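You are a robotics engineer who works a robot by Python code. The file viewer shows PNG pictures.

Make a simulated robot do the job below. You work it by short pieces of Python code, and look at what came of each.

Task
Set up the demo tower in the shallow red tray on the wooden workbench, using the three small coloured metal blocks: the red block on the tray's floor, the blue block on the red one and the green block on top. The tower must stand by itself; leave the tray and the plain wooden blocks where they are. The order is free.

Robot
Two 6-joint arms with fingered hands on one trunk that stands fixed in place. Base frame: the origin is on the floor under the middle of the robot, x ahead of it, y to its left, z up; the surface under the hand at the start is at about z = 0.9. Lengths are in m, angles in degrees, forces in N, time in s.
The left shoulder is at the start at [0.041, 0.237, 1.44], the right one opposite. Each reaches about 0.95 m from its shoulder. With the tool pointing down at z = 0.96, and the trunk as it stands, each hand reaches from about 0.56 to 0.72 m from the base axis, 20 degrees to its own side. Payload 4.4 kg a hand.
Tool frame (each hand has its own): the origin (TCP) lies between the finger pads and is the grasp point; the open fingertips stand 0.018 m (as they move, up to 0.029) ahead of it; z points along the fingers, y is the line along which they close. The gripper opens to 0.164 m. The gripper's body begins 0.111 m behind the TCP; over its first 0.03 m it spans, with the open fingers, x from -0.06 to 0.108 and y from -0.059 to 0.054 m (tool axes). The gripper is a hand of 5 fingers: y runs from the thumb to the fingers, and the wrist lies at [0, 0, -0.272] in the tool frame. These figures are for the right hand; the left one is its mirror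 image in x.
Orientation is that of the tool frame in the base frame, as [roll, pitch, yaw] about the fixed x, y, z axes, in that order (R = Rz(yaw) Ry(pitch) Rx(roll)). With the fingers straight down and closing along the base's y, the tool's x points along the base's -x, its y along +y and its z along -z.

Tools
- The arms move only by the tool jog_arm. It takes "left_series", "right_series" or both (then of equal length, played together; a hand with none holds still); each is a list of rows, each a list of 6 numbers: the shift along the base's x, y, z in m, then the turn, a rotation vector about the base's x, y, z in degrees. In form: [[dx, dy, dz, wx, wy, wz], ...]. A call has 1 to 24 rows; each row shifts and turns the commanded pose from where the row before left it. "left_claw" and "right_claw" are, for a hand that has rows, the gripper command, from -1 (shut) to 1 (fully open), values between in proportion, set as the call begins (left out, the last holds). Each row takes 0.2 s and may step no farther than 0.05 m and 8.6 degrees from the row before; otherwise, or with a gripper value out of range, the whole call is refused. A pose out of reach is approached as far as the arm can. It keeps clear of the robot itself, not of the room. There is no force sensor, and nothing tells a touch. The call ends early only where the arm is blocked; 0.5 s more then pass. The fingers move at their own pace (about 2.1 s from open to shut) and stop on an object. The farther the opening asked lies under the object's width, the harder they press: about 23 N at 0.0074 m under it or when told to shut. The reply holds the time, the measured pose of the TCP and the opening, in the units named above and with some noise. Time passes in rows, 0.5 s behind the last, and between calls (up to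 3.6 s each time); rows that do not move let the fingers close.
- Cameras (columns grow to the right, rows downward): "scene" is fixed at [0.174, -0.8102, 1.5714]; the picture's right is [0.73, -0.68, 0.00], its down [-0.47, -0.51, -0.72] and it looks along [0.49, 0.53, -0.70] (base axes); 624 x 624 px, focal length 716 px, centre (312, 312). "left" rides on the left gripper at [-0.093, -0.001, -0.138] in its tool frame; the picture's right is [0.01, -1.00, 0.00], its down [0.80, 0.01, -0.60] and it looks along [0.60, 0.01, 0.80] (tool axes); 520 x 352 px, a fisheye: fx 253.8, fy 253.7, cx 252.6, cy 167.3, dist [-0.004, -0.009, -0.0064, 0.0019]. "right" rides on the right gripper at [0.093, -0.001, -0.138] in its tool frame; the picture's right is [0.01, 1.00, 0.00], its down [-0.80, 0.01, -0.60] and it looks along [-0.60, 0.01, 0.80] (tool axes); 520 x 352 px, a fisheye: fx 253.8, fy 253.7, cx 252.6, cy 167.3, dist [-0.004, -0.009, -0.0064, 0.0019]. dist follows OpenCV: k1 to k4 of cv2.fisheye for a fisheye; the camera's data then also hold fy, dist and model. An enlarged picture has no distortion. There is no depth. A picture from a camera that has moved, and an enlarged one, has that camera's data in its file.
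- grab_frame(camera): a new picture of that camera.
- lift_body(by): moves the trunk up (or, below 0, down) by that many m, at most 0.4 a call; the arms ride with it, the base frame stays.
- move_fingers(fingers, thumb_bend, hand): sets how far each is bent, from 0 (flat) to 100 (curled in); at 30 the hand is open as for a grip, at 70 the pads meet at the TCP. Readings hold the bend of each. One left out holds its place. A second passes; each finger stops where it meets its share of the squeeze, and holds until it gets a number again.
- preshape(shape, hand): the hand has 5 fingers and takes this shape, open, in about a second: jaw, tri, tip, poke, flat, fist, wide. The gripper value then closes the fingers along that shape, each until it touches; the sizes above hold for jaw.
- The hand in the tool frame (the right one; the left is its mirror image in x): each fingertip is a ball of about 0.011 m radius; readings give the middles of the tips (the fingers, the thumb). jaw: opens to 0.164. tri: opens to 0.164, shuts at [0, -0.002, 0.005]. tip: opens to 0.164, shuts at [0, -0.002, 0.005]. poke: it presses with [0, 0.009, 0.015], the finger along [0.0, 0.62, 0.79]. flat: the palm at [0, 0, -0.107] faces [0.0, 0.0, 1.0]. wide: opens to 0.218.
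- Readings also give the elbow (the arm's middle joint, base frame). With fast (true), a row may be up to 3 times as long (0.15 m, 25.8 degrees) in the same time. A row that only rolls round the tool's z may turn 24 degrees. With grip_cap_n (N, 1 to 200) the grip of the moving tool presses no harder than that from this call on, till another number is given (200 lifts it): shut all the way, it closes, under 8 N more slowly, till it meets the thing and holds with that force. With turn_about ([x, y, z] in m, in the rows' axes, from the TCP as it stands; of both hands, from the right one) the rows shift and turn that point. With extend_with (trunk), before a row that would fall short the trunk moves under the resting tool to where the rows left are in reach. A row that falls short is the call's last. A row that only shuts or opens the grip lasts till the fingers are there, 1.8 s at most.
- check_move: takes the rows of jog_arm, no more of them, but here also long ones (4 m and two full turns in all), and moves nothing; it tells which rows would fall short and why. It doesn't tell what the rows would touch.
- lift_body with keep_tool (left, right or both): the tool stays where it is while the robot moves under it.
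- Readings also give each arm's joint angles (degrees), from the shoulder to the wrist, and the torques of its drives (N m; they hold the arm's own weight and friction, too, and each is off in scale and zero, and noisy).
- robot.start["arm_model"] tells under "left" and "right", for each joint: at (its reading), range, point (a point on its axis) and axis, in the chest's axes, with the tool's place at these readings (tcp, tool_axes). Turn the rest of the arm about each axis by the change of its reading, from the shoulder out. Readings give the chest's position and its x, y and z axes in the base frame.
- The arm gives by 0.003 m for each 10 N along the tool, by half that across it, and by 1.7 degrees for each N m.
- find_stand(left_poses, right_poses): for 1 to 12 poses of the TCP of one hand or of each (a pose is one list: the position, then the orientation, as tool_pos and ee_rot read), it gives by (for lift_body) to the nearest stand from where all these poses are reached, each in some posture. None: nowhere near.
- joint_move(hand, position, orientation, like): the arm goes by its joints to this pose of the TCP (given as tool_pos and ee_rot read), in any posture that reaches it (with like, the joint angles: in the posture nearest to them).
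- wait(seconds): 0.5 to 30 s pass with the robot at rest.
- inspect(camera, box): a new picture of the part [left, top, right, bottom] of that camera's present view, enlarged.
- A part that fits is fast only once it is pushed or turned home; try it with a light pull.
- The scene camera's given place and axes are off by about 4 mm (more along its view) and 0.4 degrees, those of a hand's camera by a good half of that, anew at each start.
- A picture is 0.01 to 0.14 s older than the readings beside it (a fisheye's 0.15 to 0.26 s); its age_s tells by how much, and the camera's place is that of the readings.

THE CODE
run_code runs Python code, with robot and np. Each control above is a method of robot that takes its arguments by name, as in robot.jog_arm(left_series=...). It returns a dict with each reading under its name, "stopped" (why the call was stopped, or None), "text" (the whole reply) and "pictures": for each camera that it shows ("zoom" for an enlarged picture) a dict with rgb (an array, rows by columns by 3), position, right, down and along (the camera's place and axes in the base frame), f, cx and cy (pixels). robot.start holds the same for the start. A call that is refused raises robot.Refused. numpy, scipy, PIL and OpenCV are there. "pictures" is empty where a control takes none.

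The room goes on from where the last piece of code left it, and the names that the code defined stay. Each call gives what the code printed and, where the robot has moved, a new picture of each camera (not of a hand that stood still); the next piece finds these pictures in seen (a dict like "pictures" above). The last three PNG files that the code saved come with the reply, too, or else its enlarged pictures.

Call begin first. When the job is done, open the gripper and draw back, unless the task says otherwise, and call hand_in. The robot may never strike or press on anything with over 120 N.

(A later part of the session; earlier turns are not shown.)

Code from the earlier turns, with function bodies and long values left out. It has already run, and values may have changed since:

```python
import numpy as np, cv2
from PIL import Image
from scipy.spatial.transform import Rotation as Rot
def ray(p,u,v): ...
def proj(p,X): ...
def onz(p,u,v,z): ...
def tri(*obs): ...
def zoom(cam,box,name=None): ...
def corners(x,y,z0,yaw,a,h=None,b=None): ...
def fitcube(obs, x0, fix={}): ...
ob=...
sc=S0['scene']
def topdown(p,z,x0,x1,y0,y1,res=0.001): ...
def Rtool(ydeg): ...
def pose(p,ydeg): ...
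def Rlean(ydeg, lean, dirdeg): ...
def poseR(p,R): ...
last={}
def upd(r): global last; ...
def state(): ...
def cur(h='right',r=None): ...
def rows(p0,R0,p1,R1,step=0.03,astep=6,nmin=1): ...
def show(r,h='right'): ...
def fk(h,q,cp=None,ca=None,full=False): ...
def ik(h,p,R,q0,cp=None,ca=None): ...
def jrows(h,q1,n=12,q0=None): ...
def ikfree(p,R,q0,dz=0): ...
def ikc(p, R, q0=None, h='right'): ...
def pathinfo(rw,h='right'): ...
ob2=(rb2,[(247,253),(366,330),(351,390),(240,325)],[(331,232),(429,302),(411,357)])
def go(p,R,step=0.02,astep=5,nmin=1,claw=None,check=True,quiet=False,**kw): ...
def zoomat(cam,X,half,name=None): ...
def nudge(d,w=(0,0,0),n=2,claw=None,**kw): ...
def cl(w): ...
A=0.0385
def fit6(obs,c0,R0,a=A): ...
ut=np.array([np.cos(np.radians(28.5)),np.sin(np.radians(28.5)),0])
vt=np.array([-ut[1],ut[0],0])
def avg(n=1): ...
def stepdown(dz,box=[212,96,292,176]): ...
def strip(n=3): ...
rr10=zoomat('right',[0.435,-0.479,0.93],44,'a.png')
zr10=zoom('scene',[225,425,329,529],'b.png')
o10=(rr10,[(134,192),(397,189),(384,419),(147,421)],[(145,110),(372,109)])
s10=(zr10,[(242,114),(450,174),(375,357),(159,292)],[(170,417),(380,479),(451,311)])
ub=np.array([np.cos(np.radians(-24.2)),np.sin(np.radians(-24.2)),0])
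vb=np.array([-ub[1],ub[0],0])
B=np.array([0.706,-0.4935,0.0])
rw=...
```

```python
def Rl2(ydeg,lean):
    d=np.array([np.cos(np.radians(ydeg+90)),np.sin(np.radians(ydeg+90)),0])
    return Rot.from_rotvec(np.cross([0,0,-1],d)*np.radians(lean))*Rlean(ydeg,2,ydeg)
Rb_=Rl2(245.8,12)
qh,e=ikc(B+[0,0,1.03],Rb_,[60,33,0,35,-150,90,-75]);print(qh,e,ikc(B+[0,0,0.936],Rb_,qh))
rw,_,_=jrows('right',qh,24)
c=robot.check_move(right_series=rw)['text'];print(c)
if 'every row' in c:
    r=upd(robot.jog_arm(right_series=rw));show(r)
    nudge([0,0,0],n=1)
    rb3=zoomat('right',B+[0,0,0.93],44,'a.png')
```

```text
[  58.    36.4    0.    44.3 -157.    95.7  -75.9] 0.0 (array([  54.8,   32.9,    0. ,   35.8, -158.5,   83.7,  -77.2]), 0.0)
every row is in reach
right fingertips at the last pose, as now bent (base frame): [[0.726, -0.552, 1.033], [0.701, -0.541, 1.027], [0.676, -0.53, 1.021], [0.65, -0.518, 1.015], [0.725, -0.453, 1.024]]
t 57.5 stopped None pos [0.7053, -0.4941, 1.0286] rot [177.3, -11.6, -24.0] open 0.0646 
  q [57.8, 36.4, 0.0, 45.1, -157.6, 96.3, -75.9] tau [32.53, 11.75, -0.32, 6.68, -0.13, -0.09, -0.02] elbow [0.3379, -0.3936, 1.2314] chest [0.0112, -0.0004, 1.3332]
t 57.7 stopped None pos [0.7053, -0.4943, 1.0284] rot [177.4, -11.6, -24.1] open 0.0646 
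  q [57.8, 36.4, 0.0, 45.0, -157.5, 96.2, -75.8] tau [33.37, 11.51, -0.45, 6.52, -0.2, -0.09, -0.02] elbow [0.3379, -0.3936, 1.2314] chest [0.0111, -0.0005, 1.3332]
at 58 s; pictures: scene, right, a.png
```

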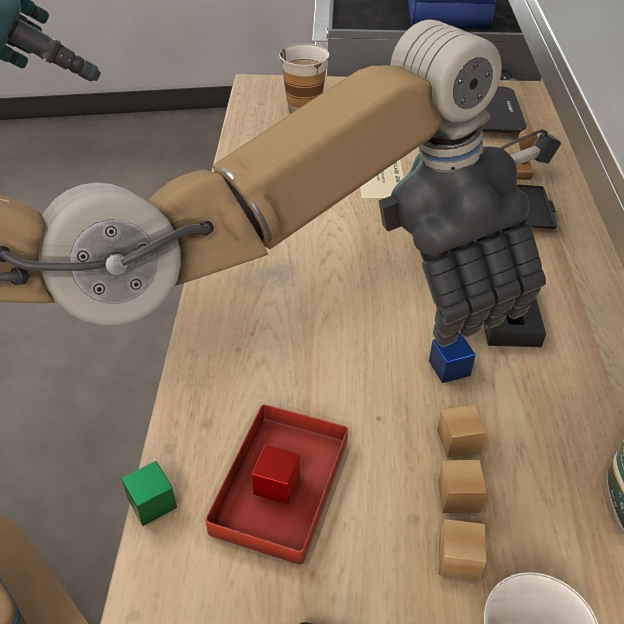

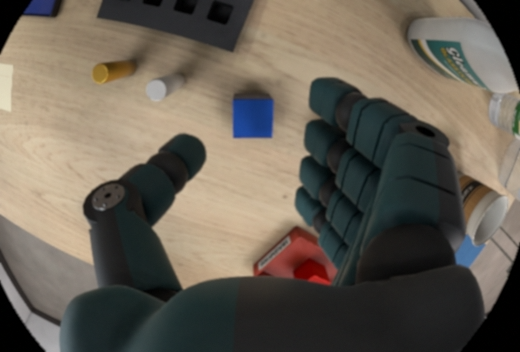

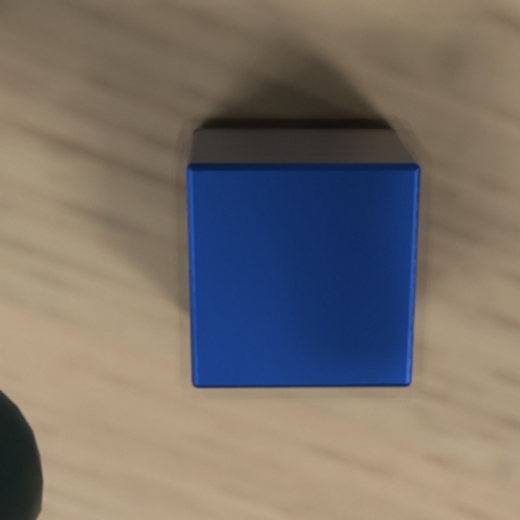

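```python
ob3=(rb3,[(187,164),(421,164),(411,387),(192,388)],[(195,128),(393,128)])
fb,e=fitcube([ob3],[0.706,-0.494,0.905,-24,0.038],{2:0.906});print(fb,e)
print(fitcube([ob3],[0.706,-0.494,0.905,-24,0.038],{4:0.0385}))
print(fitcube([ob3,ob2,ob[1]],[0.706,-0.494,0.905,-24,0.038]))
im=seen['right'];Bc=np.array([fb[0],fb[1],0])
for n,uv,z in (('peg base',(177,79),0.906),('peg top',(156,91),0.973),('holder corner top',(234,52),0.93),('holder c2',(254,0),0.93),('holder c3',(97,18),0.93)):
    X=onz(im,*uv,z)-Bc;print(n,round(X@ub,4),round(X@vb,4))
print(tri((im,156,91),(sc,452,280)),tri((im,234,52),(sc,491,335)))
X=np.array([0.621,-0.571,0])-Bc;print('wood',X@ub,X@vb)
```

```text
[  0.7059  -0.5008   0.906  -24.4577   0.0388] 0.2822529389903181
(array([  0.7063,  -0.5009,   0.908 , -24.4578,   0.0385]), np.float64(0.28023050218416645))
(array([  0.7072,  -0.4964,   0.9035, -25.6415,   0.039 ]), np.float64(3.2752115820929477))
peg base 0.0382 0.0815
peg top 0.0349 0.084
holder corner top 0.0648 0.0182
holder c2 0.118 -0.0008
holder c3 0.1189 0.165
(array([ 0.7716, -0.4319,  0.9643]), [0.003329800074943824, 0.003329800074943919]) (array([ 0.7703, -0.5061,  0.9216]), [0.0050683741737090745, 0.005068374173709225])
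wood -0.048663591771455746 -0.09885058950013097
at 58 s; pictures: none, as the robot has not moved
```

```python
Rb_=Rl2(245.5,12)
go(np.array([0.705,-0.501,0.975]),Rb_,step=0.01)
nudge([0,0,0],n=2)
rb4=zoomat('right',[0.706,-0.501,0.93],55,'a.png')
```

```text
t 59.6 stopped None pos [0.7047, -0.501, 0.9749] rot [177.6, -12.2, -24.1] open 0.0646 
  q [54.7, 35.1, 0.0, 42.2, -157.6, 89.5, -76.4] tau [32.85, 11.95, -0.64, 6.42, -0.2, -0.12, -0.1] elbow [0.3322, -0.3914, 1.2105] chest [0.011, -0.0004, 1.3332]
  err mm [-0.3  0.  -0.1] deg [-0.44 -0.02  0.32] []
t 60.5 stopped None pos [0.7047, -0.5012, 0.9747] rot [177.6, -12.2, -24.1] open 0.0646 
  q [54.7, 35.1, 0.0, 42.1, -157.6, 89.5, -76.4] tau [32.73, 11.46, -0.5, 6.53, -0.19, -0.06, -0.09] elbow [0.3309, -0.3938, 1.2098] chest [0.0111, -0.0005, 1.3332]
at 61 s; pictures: scene, right, a.png
```

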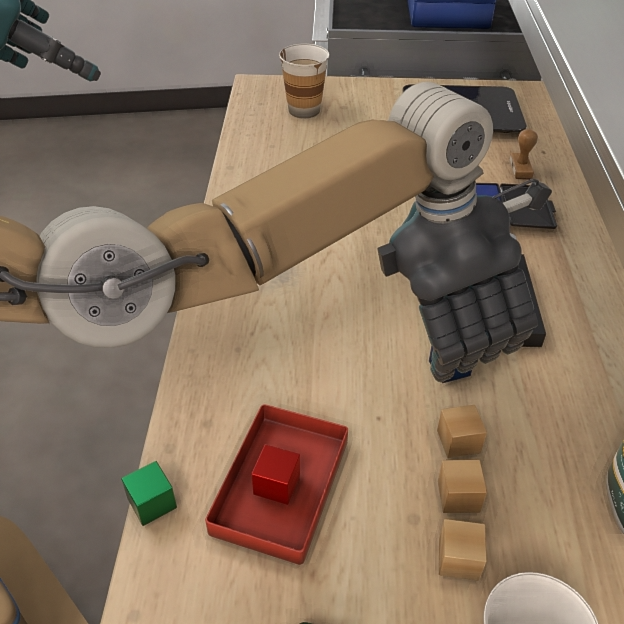

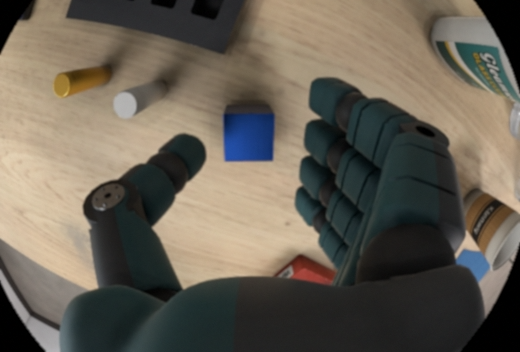

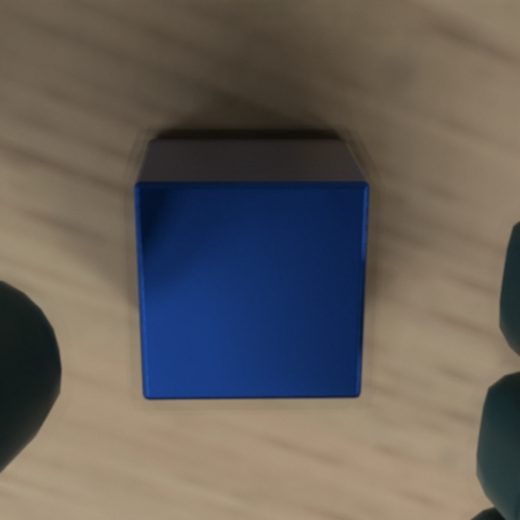

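```python
ob4=(rb4,[(135,182),(370,181),(360,398),(143,400)],[(149,139),(345,139)])
fb,e=fitcube([ob4],[0.706,-0.494,0.905,-24,0.038],{4:0.0385});print(fb,e)
print(fitcube([ob4],[0.706,-0.494,0.905,-24,0.038],{2:0.906}),fitcube([ob4,ob3],[0.706,-0.494,0.905,-24,0.038]))
p,R=cur()
grip=np.array([fb[0],fb[1],0.9315])
tg=grip-R.apply([0,-0.001,0.005]);print(tg,tg-p)
for t in last['right_fingertips']:
    X=tg+R.apply(t);print(((X-grip)@ub).round(4),((X-grip)@vb).round(4),X[2].round(4))
nudge(tg-p,n=8)
nudge([0,0,0],n=1)
rb5=zoomat('right',[0.706,-0.501,0.93],70,'a.png')
zb5=zoom('scene',[400,306,530,436],'b.png')
```

```text
[  0.7067  -0.4993   0.9063 -24.4516   0.0385] 0.1710531724698561
(array([  0.7066,  -0.4993,   0.906 , -24.4516,   0.0385]), np.float64(0.17124620877717264)) (array([  0.7081,  -0.5006,   0.9137, -24.4595,   0.0375]), np.float64(0.8332943468871346))
[ 0.7054 -0.4996  0.9364] [ 0.0007  0.0016 -0.0383]
0.0424 -0.0449 0.9406
0.0138 -0.0453 0.9339
-0.0135 -0.0453 0.9288
-0.0423 -0.0455 0.9212
0.0001 0.0459 0.9322
t 62.5 stopped None pos [0.7049, -0.4986, 0.9381] rot [177.6, -12.1, -24.1] open 0.0646 
  q [54.0, 33.5, 0.0, 37.9, -158.5, 84.5, -77.0] tau [32.66, 11.43, -0.47, 6.92, -0.15, -0.05, -0.06] elbow [0.3292, -0.3872, 1.2037] chest [0.0111, -0.0005, 1.3332]
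t 62.8 stopped None pos [0.7049, -0.4987, 0.9382] rot [177.6, -12.1, -24.1] open 0.0646 
  q [54.0, 33.5, 0.0, 37.9, -158.4, 84.5, -77.0] tau [33.31, 11.71, -0.51, 6.66, -0.17, -0.1, -0.1] elbow [0.3292, -0.3872, 1.2037] chest [0.0111, -0.0004, 1.3332]
at 63 s; pictures: scene, right, a.png, b.png
```

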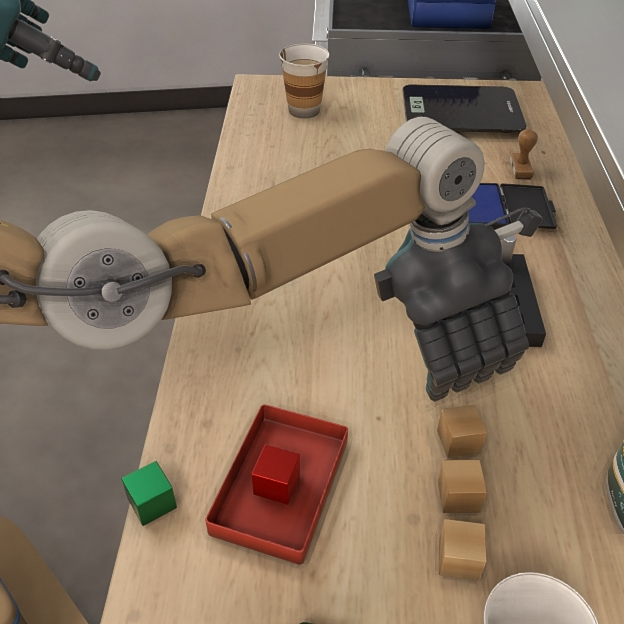

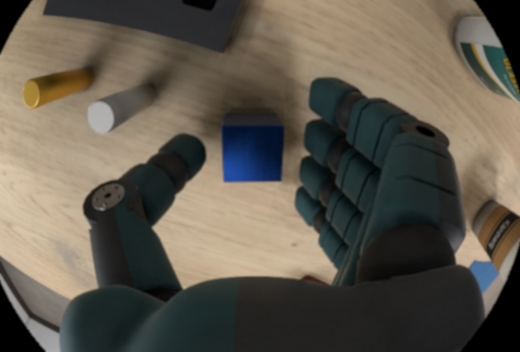

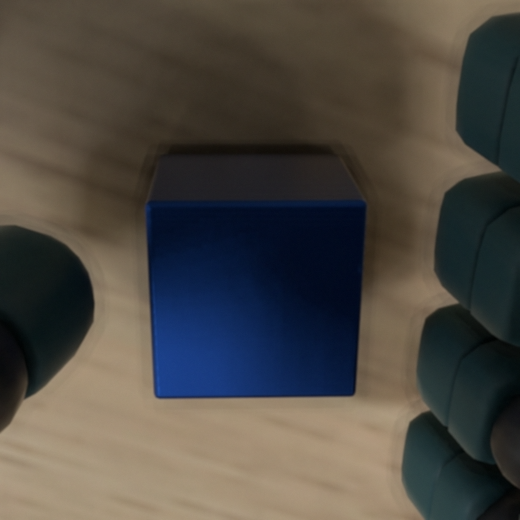

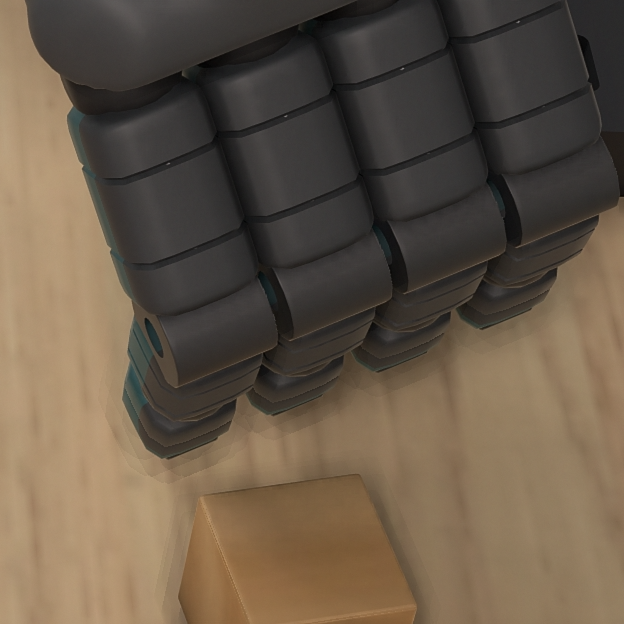

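```python
ob5=(rb5,[(145,201),(367,201),(355,396),(154,398)],[(160,154),(341,154)])
fb,e=fitcube([ob5],[0.706,-0.494,0.905,-24,0.038],{4:0.0385});print(fb,e)
p,R=cur()
grip=np.array([fb[0],fb[1],fb[2]+0.0255])
tg=grip-R.apply([0,-0.0015,0.005]);print(tg,tg-p)
d=tg-p;d[2]=max(d[2],-0.002)
nudge(d,n=1)
nudge([0,0,0],n=1,claw=cl(0.05))
nudge([0,0,0],n=1,claw=-1)
nudge([0,0,0],n=2)
print(last['right_fingertips'],last['right_bend'])
rb6=zoom('right',[182,76,322,216],'a.png')
```

```text
[  0.7051  -0.4991   0.9067 -24.6167   0.0385] 0.24198111052500276
[ 0.7036 -0.4999  0.9372] [-0.0013 -0.0012 -0.001 ]
t 63.3 stopped None pos [0.7061, -0.5003, 0.9366] rot [177.6, -12.2, -24.1] open 0.0646 
  q [54.1, 33.6, 0.0, 37.3, -158.4, 84.1, -77.3] tau [32.31, 11.7, -0.52, 6.95, -0.11, -0.02, -0.01] elbow [0.3294, -0.3829, 1.2035] chest [0.0112, -0.0005, 1.3332]
t 64.3 stopped None pos [0.7059, -0.5003, 0.9364] rot [177.6, -12.1, -24.1] open 0.051 
  q [54.1, 33.6, 0.0, 37.3, -158.4, 84.1, -77.3] tau [32.78, 10.78, -0.68, 6.77, -0.2, -0.11, -0.03] elbow [0.3294, -0.3829, 1.2035] chest [0.0111, -0.0004, 1.3332]
t 65.6 stopped None pos [0.7058, -0.5006, 0.9365] rot [177.6, -12.1, -24.2] open 0.0378 
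  q [54.1, 33.6, 0.0, 37.3, -158.4, 84.1, -77.3] tau [33.52, 11.07, -0.64, 6.61, -0.01, -0.13, -0.06] elbow [0.3294, -0.3829, 1.2035] chest [0.011, -0.0005, 1.3332]
t 66.5 stopped None pos [0.706, -0.5002, 0.9362] rot [177.6, -12.1, -24.1] open 0.0362 
  q [54.0, 33.6, 0.0, 37.3, -158.4, 84.1, -77.3] tau [33.27, 11.53, -0.5, 6.82, -0.18, -0.12, -0.03] elbow [0.3294, -0.3829, 1.2035] chest [0.0112, -0.0005, 1.3332]
[[0.0431, 0.0243, 0.0063], [0.0137, 0.0248, 0.006], [-0.0143, 0.0252, 0.0063], [-0.0429, 0.0247, 0.0064], [0.0, -0.0351, 0.0023]] [63.0, 59.0]
at 67 s; pictures: scene, right, a.png
```

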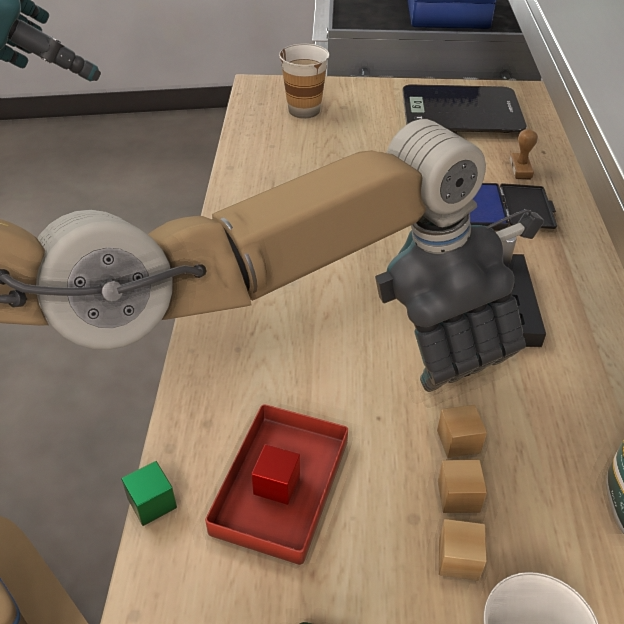

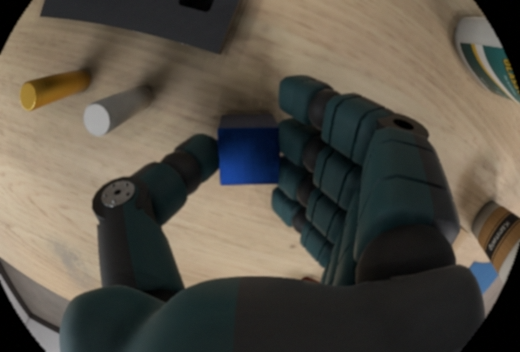

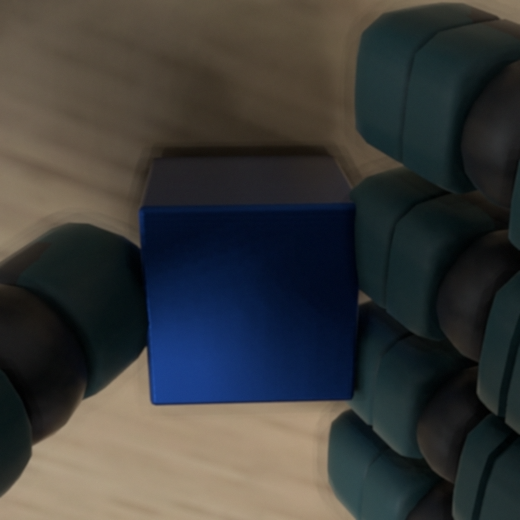

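```python
nudge([0,0,0],n=3)
grip_blue=cur()
nudge([0,0,0.02],n=4)
rb7=zoom('right',[182,76,322,216])
nudge([0,0,0.07],n=6)
nudge([0,0,0],n=1)
rb8=zoom('right',[182,76,322,216],'a.png')
print(last['right_fingertips'])
```

```text
t 67.2 stopped None pos [0.706, -0.5002, 0.9362] rot [177.6, -12.1, -24.1] open 0.0362 
  q [54.0, 33.6, 0.0, 37.3, -158.4, 84.1, -77.3] tau [33.22, 12.05, -0.27, 6.8, -0.19, -0.11, -0.03] elbow [0.3294, -0.3829, 1.2035] chest [0.0112, -0.0005, 1.3332]
t 68.4 stopped None pos [0.7028, -0.5005, 0.9575] rot [177.6, -12.2, -24.1] open 0.0362 
  q [53.7, 34.4, 0.0, 41.1, -157.8, 87.5, -76.5] tau [33.71, 12.09, -0.05, 6.91, -0.11, -0.21, -0.09] elbow [0.3275, -0.3928, 1.203] chest [0.0113, -0.0006, 1.3332]
t 70.0 stopped None pos [0.7045, -0.4989, 1.0263] rot [177.6, -12.1, -24.2] open 0.0362 
  q [56.7, 37.1, 0.0, 46.3, -156.7, 95.9, -75.8] tau [34.81, 11.61, -0.34, 6.78, -0.22, -0.23, -0.09] elbow [0.3345, -0.4034, 1.2265] chest [0.0114, -0.0006, 1.3332]
t 70.2 stopped None pos [0.7046, -0.499, 1.0262] rot [177.6, -12.1, -24.1] open 0.0362 
  q [56.7, 37.1, 0.0, 46.3, -156.7, 95.9, -75.8] tau [34.24, 11.43, -0.47, 6.86, -0.2, -0.15, -0.02] elbow [0.3345, -0.4034, 1.2265] chest [0.0114, -0.0007, 1.3332]
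[[0.0431, 0.0243, 0.0063], [0.0137, 0.0248, 0.006], [-0.0143, 0.0252, 0.0063], [-0.0429, 0.0247, 0.0064], [0.0, -0.0351, 0.0023]]
at 70 s; pictures: scene, right, a.png
```

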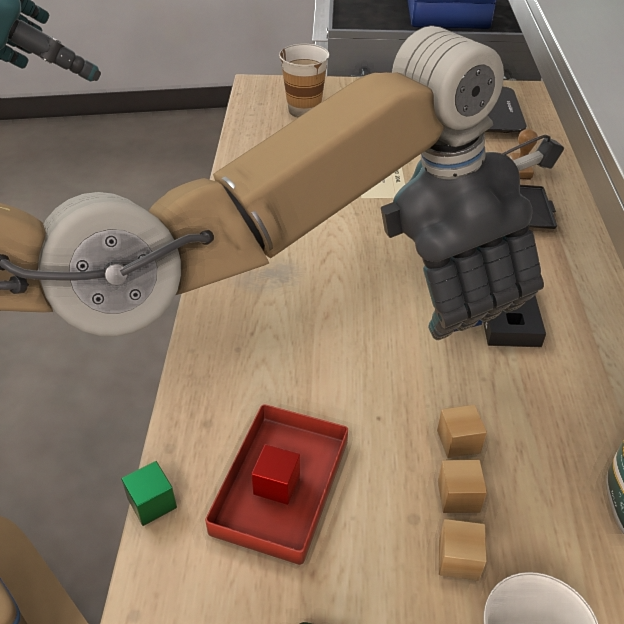

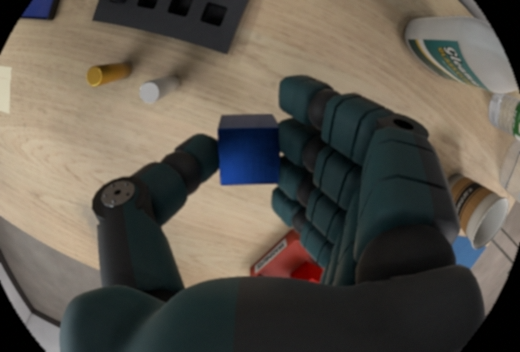

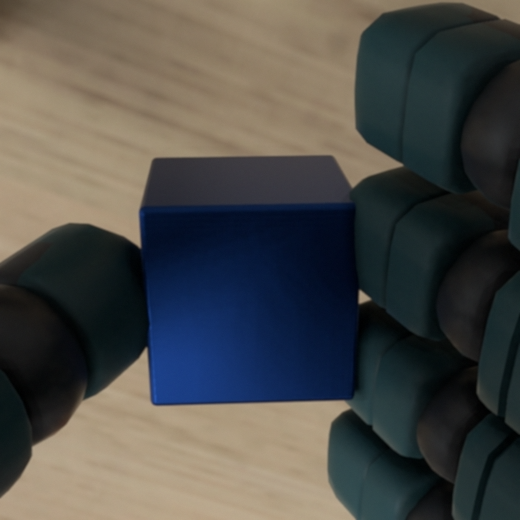

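```python
p,R=cur()
c,Rbl,e=fit6([(rb8,[(139,207),(362,203),(352,400),(151,406)],[(153,157),(334,155)])],p+R.apply([0,0,0.012]),Rot.from_euler('z',-24.5,degrees=True))
print(c,Rbl.as_euler('xyz',degrees=True),e,R.inv().apply(c-p))
blue_in=R.inv().apply(c-p);blue_Rin=R.inv()*Rbl
RED=np.array([0.4332,-0.4795,0.909])
for k in range(4):
    yaw=28.7+90*k
    Rt=Rot.from_euler('z',yaw,degrees=True)*blue_Rin.inv()
    for h in (0.0,0.04):
        pt=RED+[0,0,1.5*A+h]-Rt.apply(blue_in)
        print(yaw,h,pt,*ikc(pt,Rt,[17,58,0,100,-115,105,(-103-90*k+180)%360-180]))
```

```text
[ 0.7068 -0.4986  1.0154] [  0.5622   0.287  -23.917 ] 0.11642974813670982 [-0.0005 -0.0017  0.0109]
28.7 0.0 [ 0.4321 -0.4814  0.9776] [  -0.8   73.2    0.   110.8 -107.    82.   -98.5] 0.0
28.7 0.04 [ 0.4321 -0.4814  1.0176] [ -0.3  81.2   0.  112.2 -99.8  80.  -96.4] 0.0
118.7 0.0 [ 0.4351 -0.4806  0.9776] [  15.    61.4    0.    91.8 -104.4  106.3  161.4] 0.0
118.7 0.04 [ 0.4351 -0.4806  1.0176] [ 17.1  65.3   0.   93.2 -99.6 108.2 164.1] 0.0
208.7 0.0 [ 0.4343 -0.4776  0.9776] [  15.9   56.3    0.    98.5 -119.5  115.    74.7] 39.4
208.7 0.04 [ 0.4343 -0.4776  1.0176] [  16.5   62.4    0.   101.6 -111.6  115.    78.6] 45.2
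298.7 0.0 [ 0.4313 -0.4784  0.9776] [  12.2   52.6    0.   112.6 -134.7  115.   -10.7] 1.0
298.7 0.04 [ 0.4313 -0.4784  1.0176] [  14.    59.3    0.   114.5 -126.1  115.    -6.7] 6.2
at 70 s; pictures: none, as the robot has not moved
```

```python
Rt=Rot.from_euler('z',28.7,degrees=True)*blue_Rin.inv()
pt=RED+[0,0,1.5*A+0.045]-Rt.apply(blue_in)
q1,e=ikc(pt,Rt,[0,81,0,112,-100,80,-96])
p0,R0=cur();q=last['right_joint angles']
for s in np.linspace(0,1,6):
    q,e=ikc(p0+s*(pt-p0),Rot.from_rotvec(s*(Rt*R0.inv()).as_rotvec())*R0,q);print(q,e)
go(pt,Rt,step=0.015,astep=4)
nudge([0,0,0],n=1)
rb9=zoom('right',[182,56,322,196],'a.png')
zb9=zoom('scene',[205,380,355,530],'b.png')
```

```text
[  57.3   37.1    0.    45.2 -156.8   95.9  -76.2] 0.0
[  44.5   41.7    0.    67.5 -147.1  103.4  -79.9] 0.0
[  34.3   47.7    0.    82.7 -136.5  105.6  -83.3] 0.0
[  24.5   55.5    0.    94.7 -124.7  103.3  -86.4] 0.0
[  13.8   66.2    0.   104.4 -112.4   95.6  -90.3] 0.0
[ -0.3  82.2   0.  112.3 -98.9  79.6 -96.2] 0.0
t 74.6 stopped None pos [0.4316, -0.4823, 1.0223] rot [177.6, -12.8, 28.1] open 0.0362 
  q [0.1, 80.9, 0.0, 112.4, -100.0, 80.0, -95.5] tau [14.34, 15.13, -0.38, 1.29, 0.08, -0.14, -0.08] elbow [0.0542, -0.5914, 1.2783] chest [0.0086, -0.0021, 1.3325]
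  err mm [-0.5 -0.9 -0.3] deg [ 0.69 -0.1  -0.41] []
t 74.9 stopped None pos [0.4312, -0.4823, 1.0225] rot [177.6, -12.8, 28.0] open 0.0362 
  q [0.1, 80.9, 0.0, 112.4, -99.9, 80.0, -95.5] tau [13.64, 15.45, -0.27, 1.41, -0.01, -0.23, 0.02] elbow [0.0517, -0.5951, 1.2766] chest [0.0083, -0.0021, 1.3325]
at 75 s; pictures: scene, right, a.png, b.png
```

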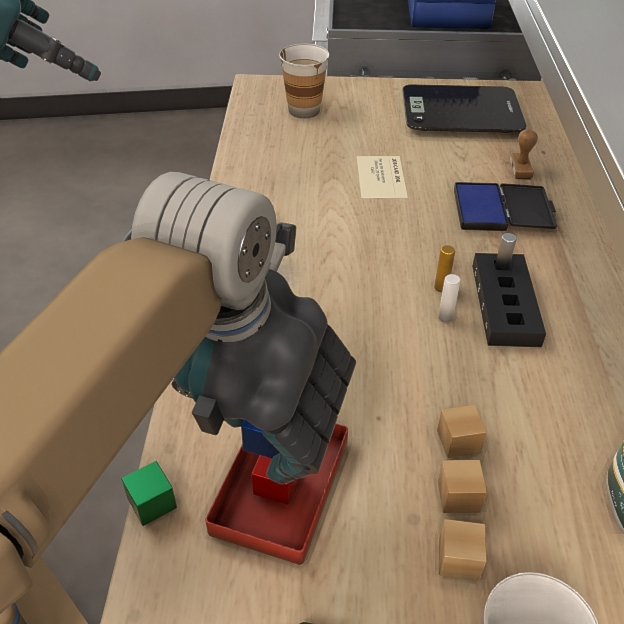

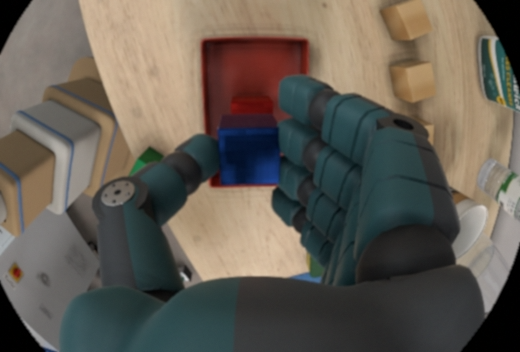

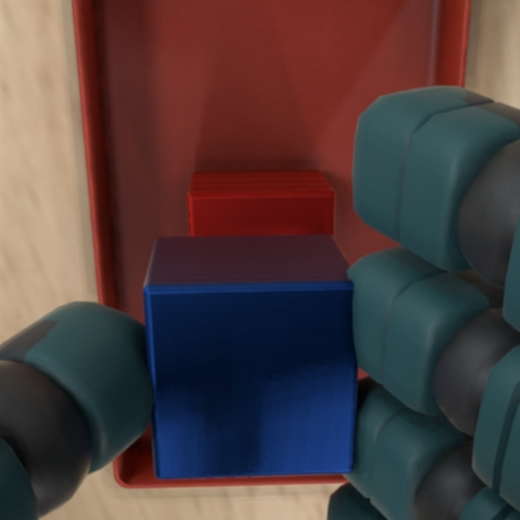

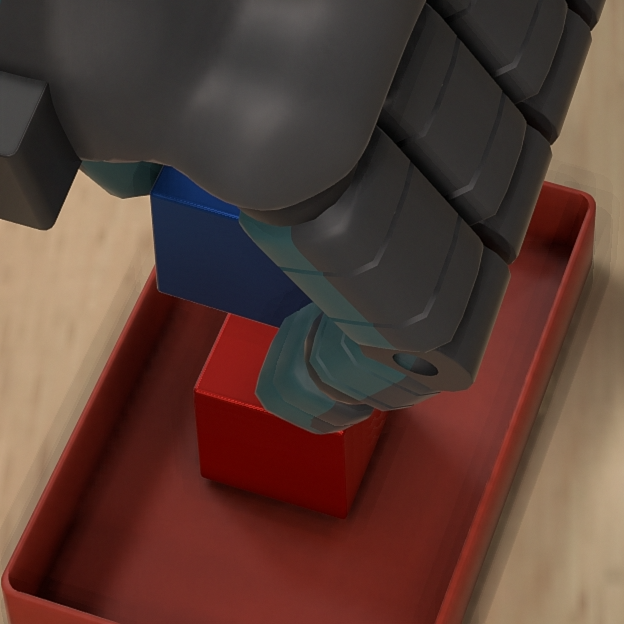

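```python
p,R=cur()
c,Rbl,e=fit6([(rb9,[(144,286),(350,474),(154,479)],[(156,237),(333,235)])],p+R.apply(blue_in),Rot.from_euler('z',28.5,degrees=True))
print('blue',c,Rbl.as_euler('xyz',degrees=True),e,'predicted',p+R.apply(blue_in),(R*blue_Rin).as_euler('xyz',degrees=True))
o9=(rb9,[(188,195),(336,193)],[(194,172),(321,171)])
fr,e=fitcube([o9],[0.433,-0.479,0.909,20,A],{2:0.909,4:A});print('red',fr,e,fitcube([o9],[0.433,-0.479,0.909,20,A],{4:A}))
d=np.array([fr[0],fr[1],0])-(p+R.apply(blue_in));print(d@ut,d@vt)
```

```text
blue [ 0.4308 -0.4784  1.0107] [ 0.5871 -0.6198 27.8747] 0.08786989804134904 predicted [ 0.4323 -0.4802  1.0117] [ 0.56  -0.413 28.183]
red [ 0.4353 -0.4828  0.909  28.3484  0.0385] 0.36513331203218 (array([ 0.4357, -0.4824,  0.9125, 28.3429,  0.0385]), np.float64(0.23825209961004365))
0.0014202490958164862 -0.0036456374171935056
at 75 s; pictures: none, as the robot has not moved
```

```python
p,R=cur()
Rt=Rot.from_euler('xyz',[177.6,-12.1,28.2],degrees=True)
w=np.degrees((Rt*R.inv()).as_rotvec())
nudge(0.0014*ut-0.0038*vt+[0,0,-0.035],w=w,n=7)
nudge([0,0,0],n=2)
rb10=zoom('right',[202,76,302,176],'a.png')
zb10=zoom('scene',[225,415,329,519],'b.png')
```

```text
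t 77.2 stopped None pos [0.4349, -0.4859, 0.9884] rot [177.4, -11.9, 28.4] open 0.0361 
  q [1.3, 72.6, 0.0, 109.7, -106.9, 84.3, -99.0] tau [14.77, 15.95, -0.2, 2.45, 0.11, -0.27, -0.07] elbow [0.0571, -0.5777, 1.2296] chest [0.0085, -0.0021, 1.3325]
t 77.7 stopped None pos [0.435, -0.4859, 0.9885] rot [177.4, -11.9, 28.4] open 0.0361 
  q [1.3, 72.6, 0.0, 109.7, -106.9, 84.3, -98.9] tau [13.91, 15.77, -0.44, 2.33, 0.02, -0.22, -0.06] elbow [0.0571, -0.5777, 1.2296] chest [0.0085, -0.0021, 1.3325]
at 78 s; pictures: scene, right, a.png, b.png
```

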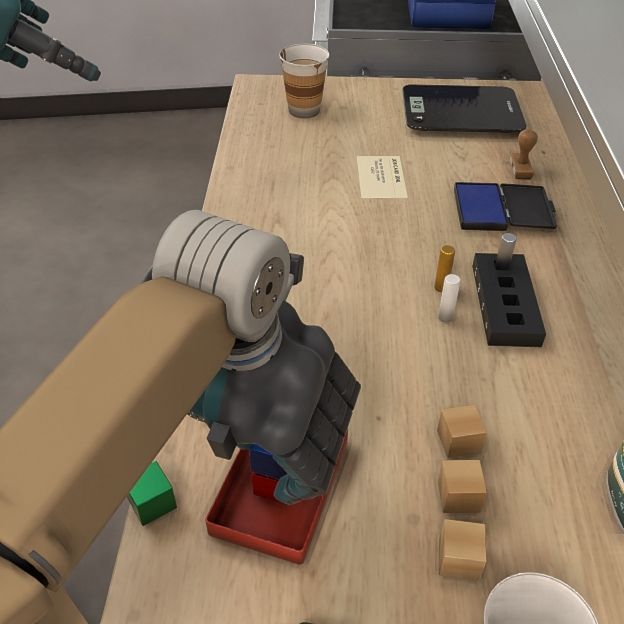

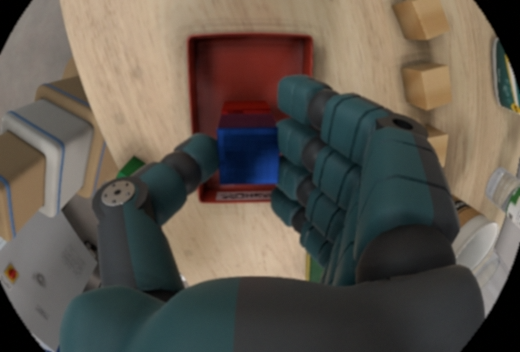

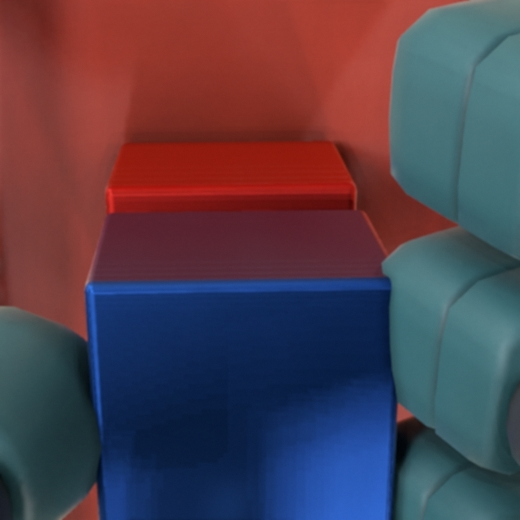

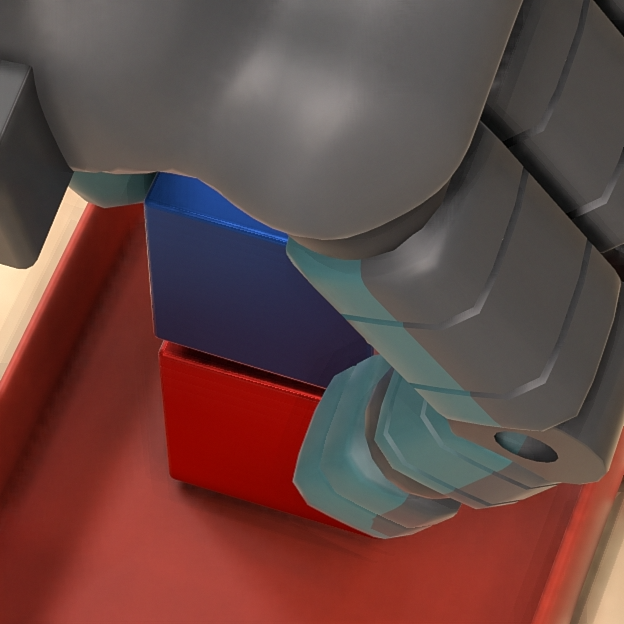

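```python
p,R=cur()
print('blue pred',p+R.apply(blue_in))
print('red',fitcube([(rb10,[(106,190),(357,188)],[(125,143),(334,142)])],[0.433,-0.479,0.909,20,A],{2:0.909,4:A}))
def rel(pairs,ztop):
    # pairs: (pic, pixel of lower block's top corner, pixel of the upper block's bottom corner above it)
    Aa=np.zeros((3,3));b=np.zeros(3)
    for pic,a,c in pairs:
        X=onz(pic,*a,ztop);o,d=ray(pic,*c);M=np.eye(3)-np.outer(d,d);Aa+=M;b+=M@(o-X)
    D=np.linalg.solve(Aa,b);return np.array([D@ut,D@vt,D[2]])*1000
print(rel([(rb10,(106,190),(105,213)),(rb10,(357,188),(363,210)),(zb10,(159,350),(155,338))],0.9475))
```

```text
blue pred [ 0.436  -0.4839  0.9777]
red (array([ 0.4341, -0.4831,  0.909 , 28.4472,  0.0385]), np.float64(0.46714480999522345))
[-1.9918 -0.3035  6.6156]
at 78 s; pictures: none, as the robot has not moved
```

```python
log=[]
def stepdown(dz,dxy=np.zeros(3),box=[212,86,292,166],sbox=[240,440,310,510]):
    upd(robot.jog_arm(right_series=[[float(dxy[0]),float(dxy[1]),-dz,0,0,0]]))
    a,t=avg(2)
    z=zoom('right',box);s=zoom('scene',sbox)
    log.append((a,t,z,s));print(a,t.round(2),last['right_ee_rot'],last['right_opening'])
stepdown(0.0);stepdown(0.004,0.0005*ut)
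Image.fromarray(log[-1][2]['rgb']).save('a.png');Image.fromarray(log[-1][3]['rgb']).save('b.png')
```

```text
[ 0.4349 -0.486   0.9884] [14.04 15.21 -0.34  2.54  0.02 -0.2  -0.06] [177.4, -11.9, 28.4] 0.0361
[ 0.4361 -0.4863  0.9838] [14.29 15.16 -0.4   2.5   0.04 -0.18 -0.06] [177.4, -11.9, 28.4] 0.0361
at 81 s; pictures: scene, right, a.png, b.png
```

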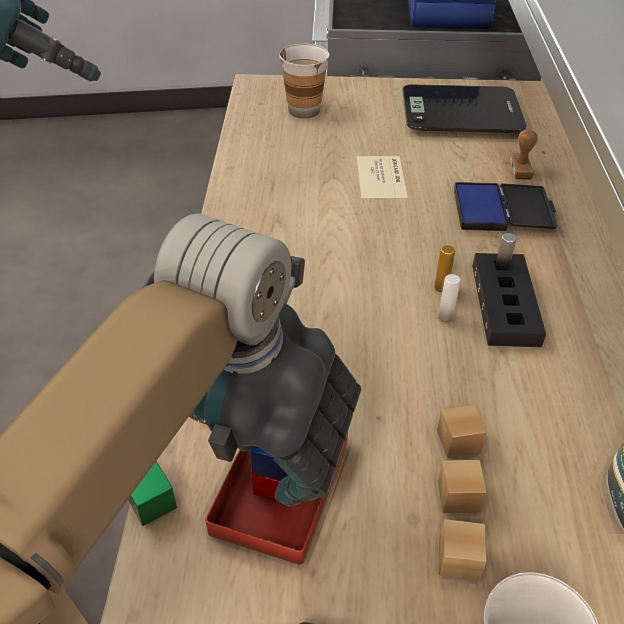

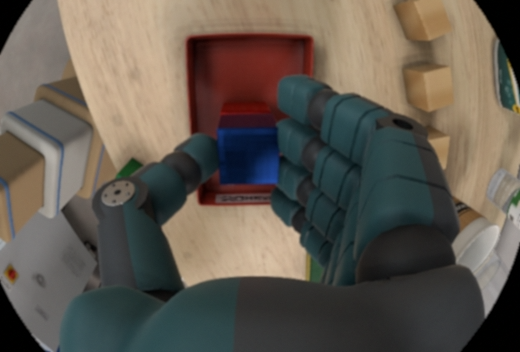

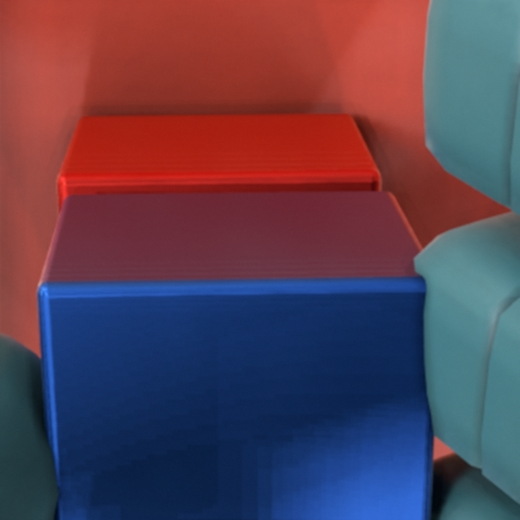

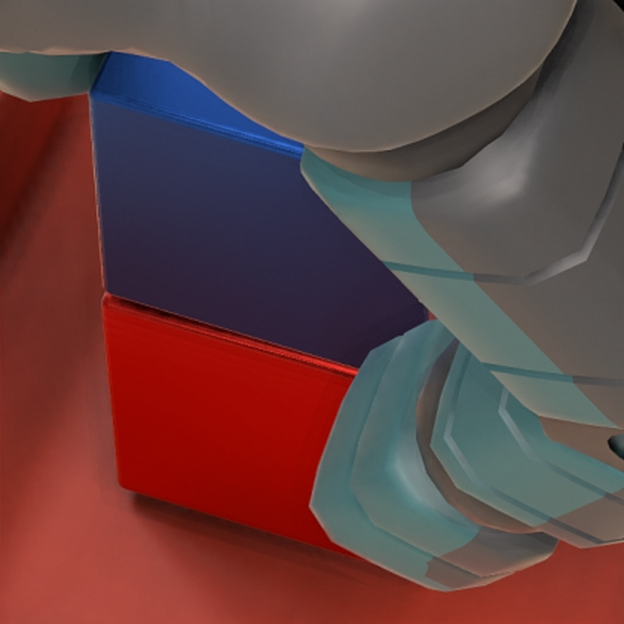

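```python
z,s=log[-1][2:]
D=rel([(z,(58,177),(64,195)),(z,(381,175),(392,192)),(s,(103,300),(105,292))],0.9475);print(D)
stepdown(0.002,(-D[0]*ut-D[1]*vt)/1000*0.7)
stepdown(0.0015)
strip()
```

```text
[-1.2387 -0.944   3.8656]
[ 0.4352 -0.4849  0.9831] [13.98 15.64 -0.34  2.6   0.03 -0.22 -0.06] [177.4, -11.9, 28.4] 0.0361
[ 0.4356 -0.4859  0.982 ] [14.23 15.56 -0.44  2.62  0.03 -0.19 -0.07] [177.4, -11.9, 28.4] 0.0361
at 84 s; pictures: scene, right, a.png
```

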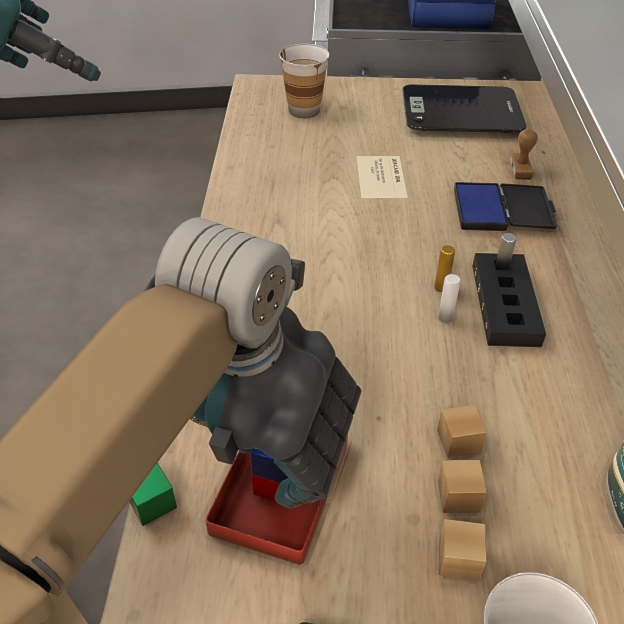

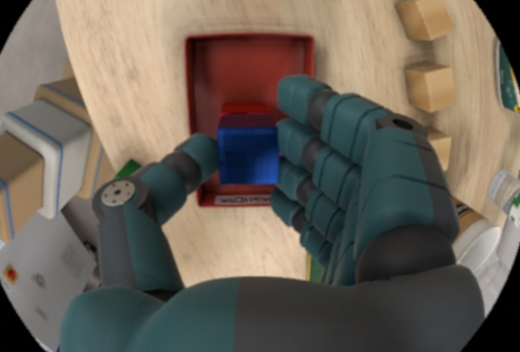

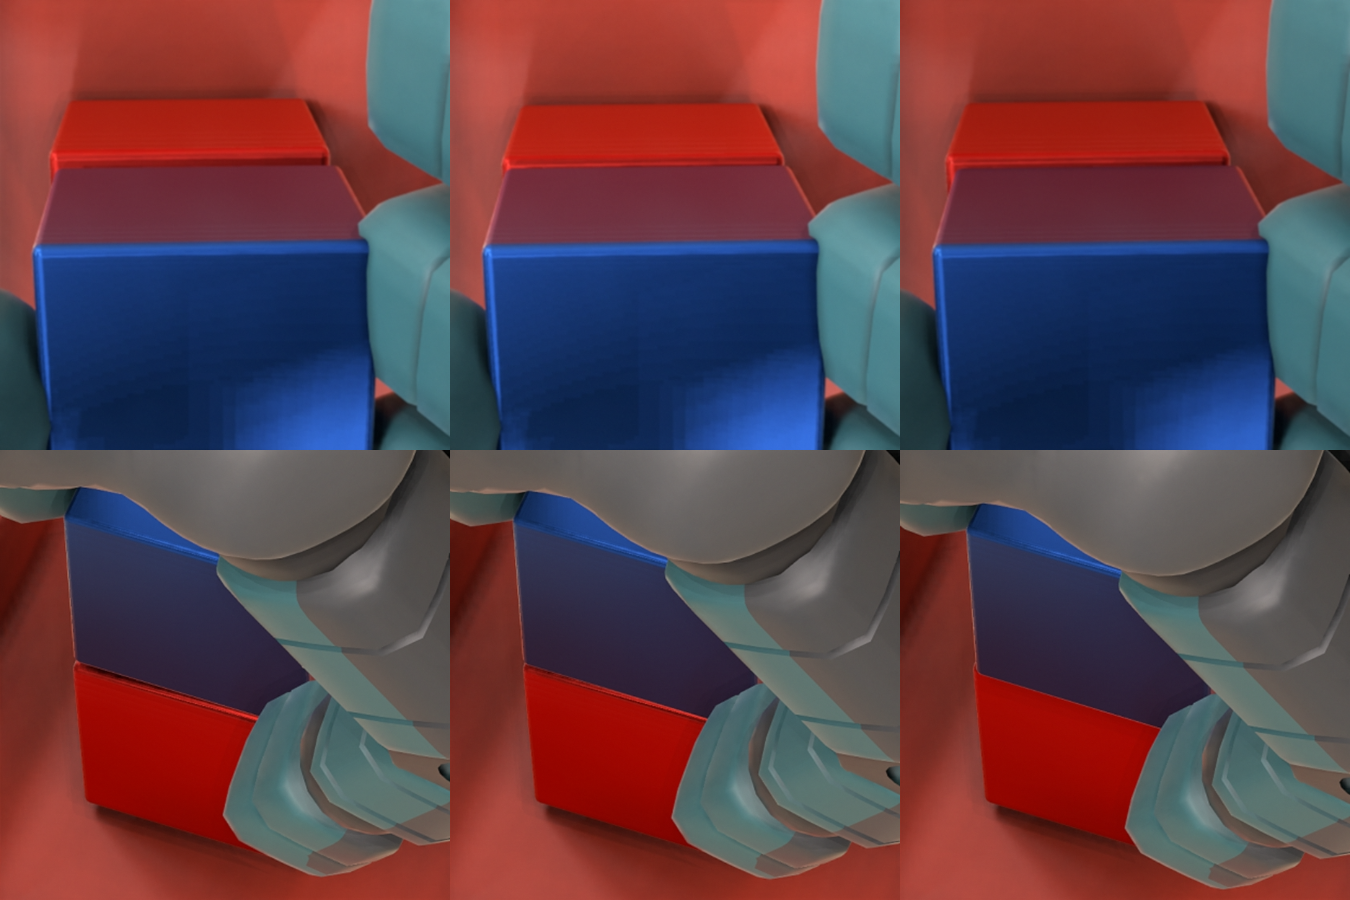

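```python
stepdown(0.0005,0.0013*ut+0.001*vt)
stepdown(0.0015)
strip()
```

```text
[ 0.4371 -0.4841  0.9801] [11.8  14.08 -0.46  2.2   0.22  0.06 -0.06] [177.3, -12.0, 28.5] 0.0361
[ 0.4373 -0.4838  0.98  ] [11.28 13.16 -0.42  2.16  0.32 -0.   -0.06] [177.3, -11.9, 28.4] 0.0361
at 87 s; pictures: scene, a.png
```

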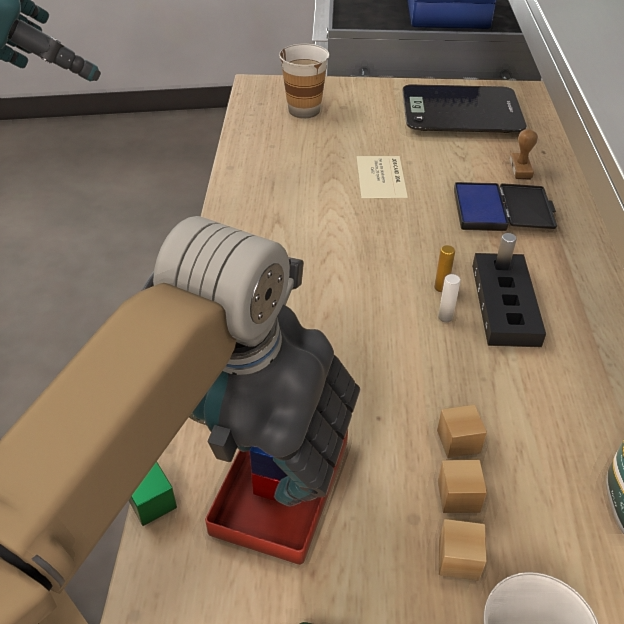

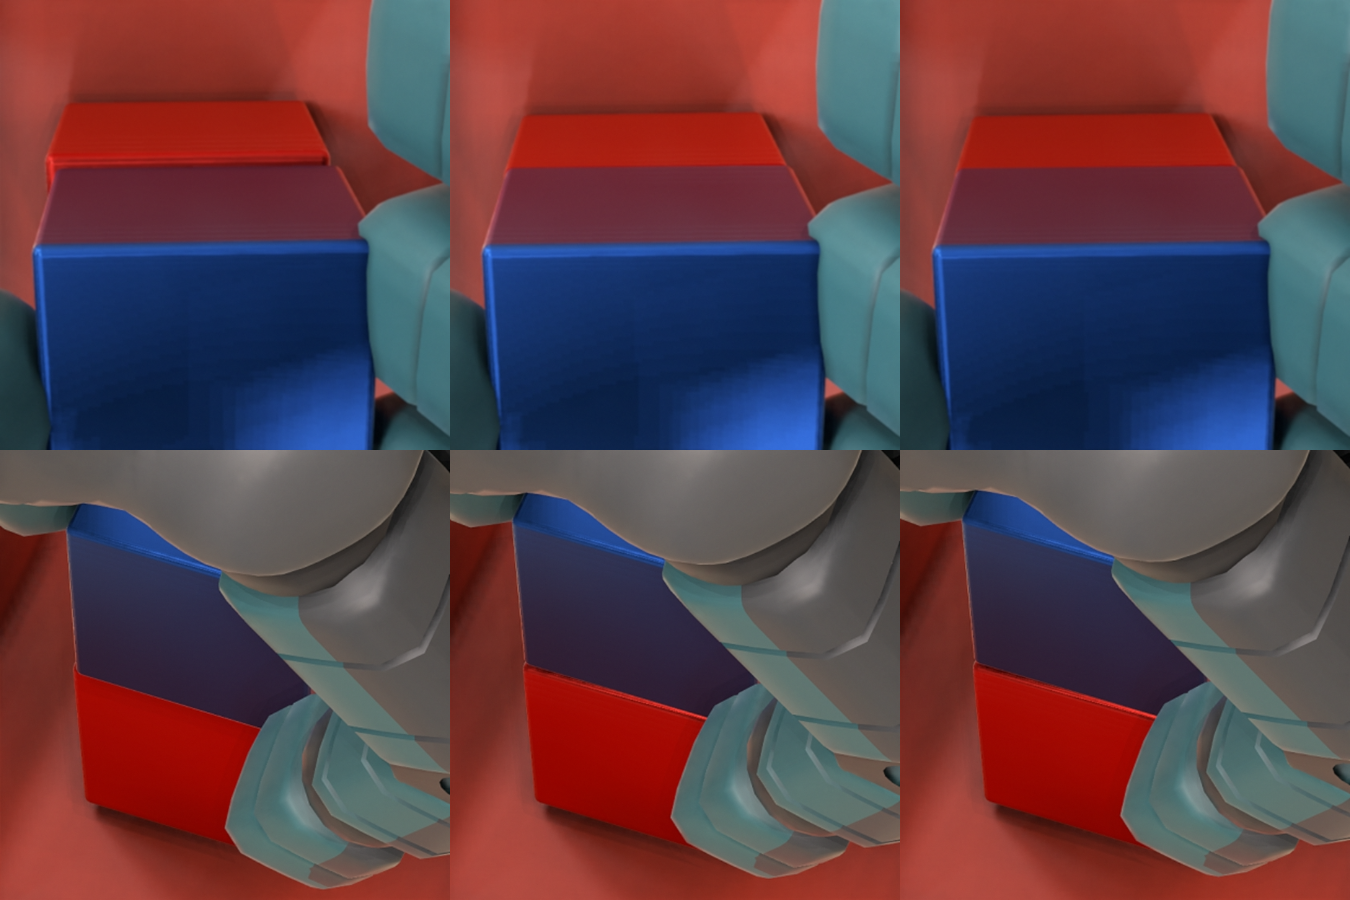

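```python
blue_place=cur()
nudge([0,0,0.0015],n=1)
nudge([0,0,0],n=1,claw=cl(0.046))
nudge([0,0,0],n=1,claw=cl(0.068))
nudge([0,0,0],n=1)
nudge([0,0,0.07],n=7)
nudge([0,0,0],n=1)
rb11=zoomat('right',[0.435,-0.483,0.96],44,'a.png')
zb11=zoom('scene',[225,405,329,509],'b.png')
```

```text
t 87.4 stopped None pos [0.4373, -0.4838, 0.9801] rot [177.3, -11.9, 28.4] open 0.0361 
  q [1.9, 70.4, 0.0, 109.2, -108.9, 85.3, -99.4] tau [12.77, 13.5, -0.36, 2.91, 0.31, -0.09, 0.02] elbow [0.0605, -0.5755, 1.2155] chest [0.0071, -0.002, 1.3317]
t 88.9 stopped None pos [0.4377, -0.4833, 0.981] rot [177.4, -11.9, 28.3] open 0.0455 
  q [1.8, 70.2, 0.0, 109.2, -109.0, 85.4, -99.4] tau [13.63, 15.09, -0.53, 2.75, -0.03, -0.14, -0.04] elbow [0.0579, -0.5758, 1.2162] chest [0.0077, -0.0023, 1.3317]
t 89.7 stopped None pos [0.4377, -0.4834, 0.9811] rot [177.4, -11.9, 28.3] open 0.0663 
  q [1.8, 70.2, 0.0, 109.2, -109.0, 85.4, -99.4] tau [13.47, 14.98, -0.43, 2.48, 0.0, -0.13, -0.04] elbow [0.0579, -0.5758, 1.2162] chest [0.0077, -0.0023, 1.3317]
t 90.0 stopped None pos [0.4377, -0.4834, 0.9811] rot [177.4, -11.9, 28.3] open 0.0666 
  q [1.8, 70.2, 0.0, 109.2, -109.0, 85.4, -99.4] tau [13.61, 14.7, -0.72, 2.64, 0.01, -0.11, -0.08] elbow [0.0579, -0.5758, 1.2162] chest [0.0077, -0.0023, 1.3317]
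t 92.5 stopped None pos [0.436, -0.4829, 1.0506] rot [177.4, -11.9, 28.3] open 0.0667 
  q [3.6, 82.9, 0.0, 111.5, -96.9, 83.1, -95.7] tau [13.36, 15.15, -0.45, 1.21, -0.05, -0.15, -0.11] elbow [0.0617, -0.5922, 1.2932] chest [0.0077, -0.0023, 1.3317]
t 92.7 stopped None pos [0.4361, -0.4829, 1.0504] rot [177.4, -11.9, 28.3] open 0.0667 
  q [3.6, 82.9, 0.0, 111.4, -96.9, 83.2, -95.7] tau [14.11, 15.08, -0.4, 0.85, -0.06, -0.09, -0.06] elbow [0.0635, -0.592, 1.2906] chest [0.0077, -0.0024, 1.3317]
at 93 s; pictures: scene, right, a.png, b.png
```

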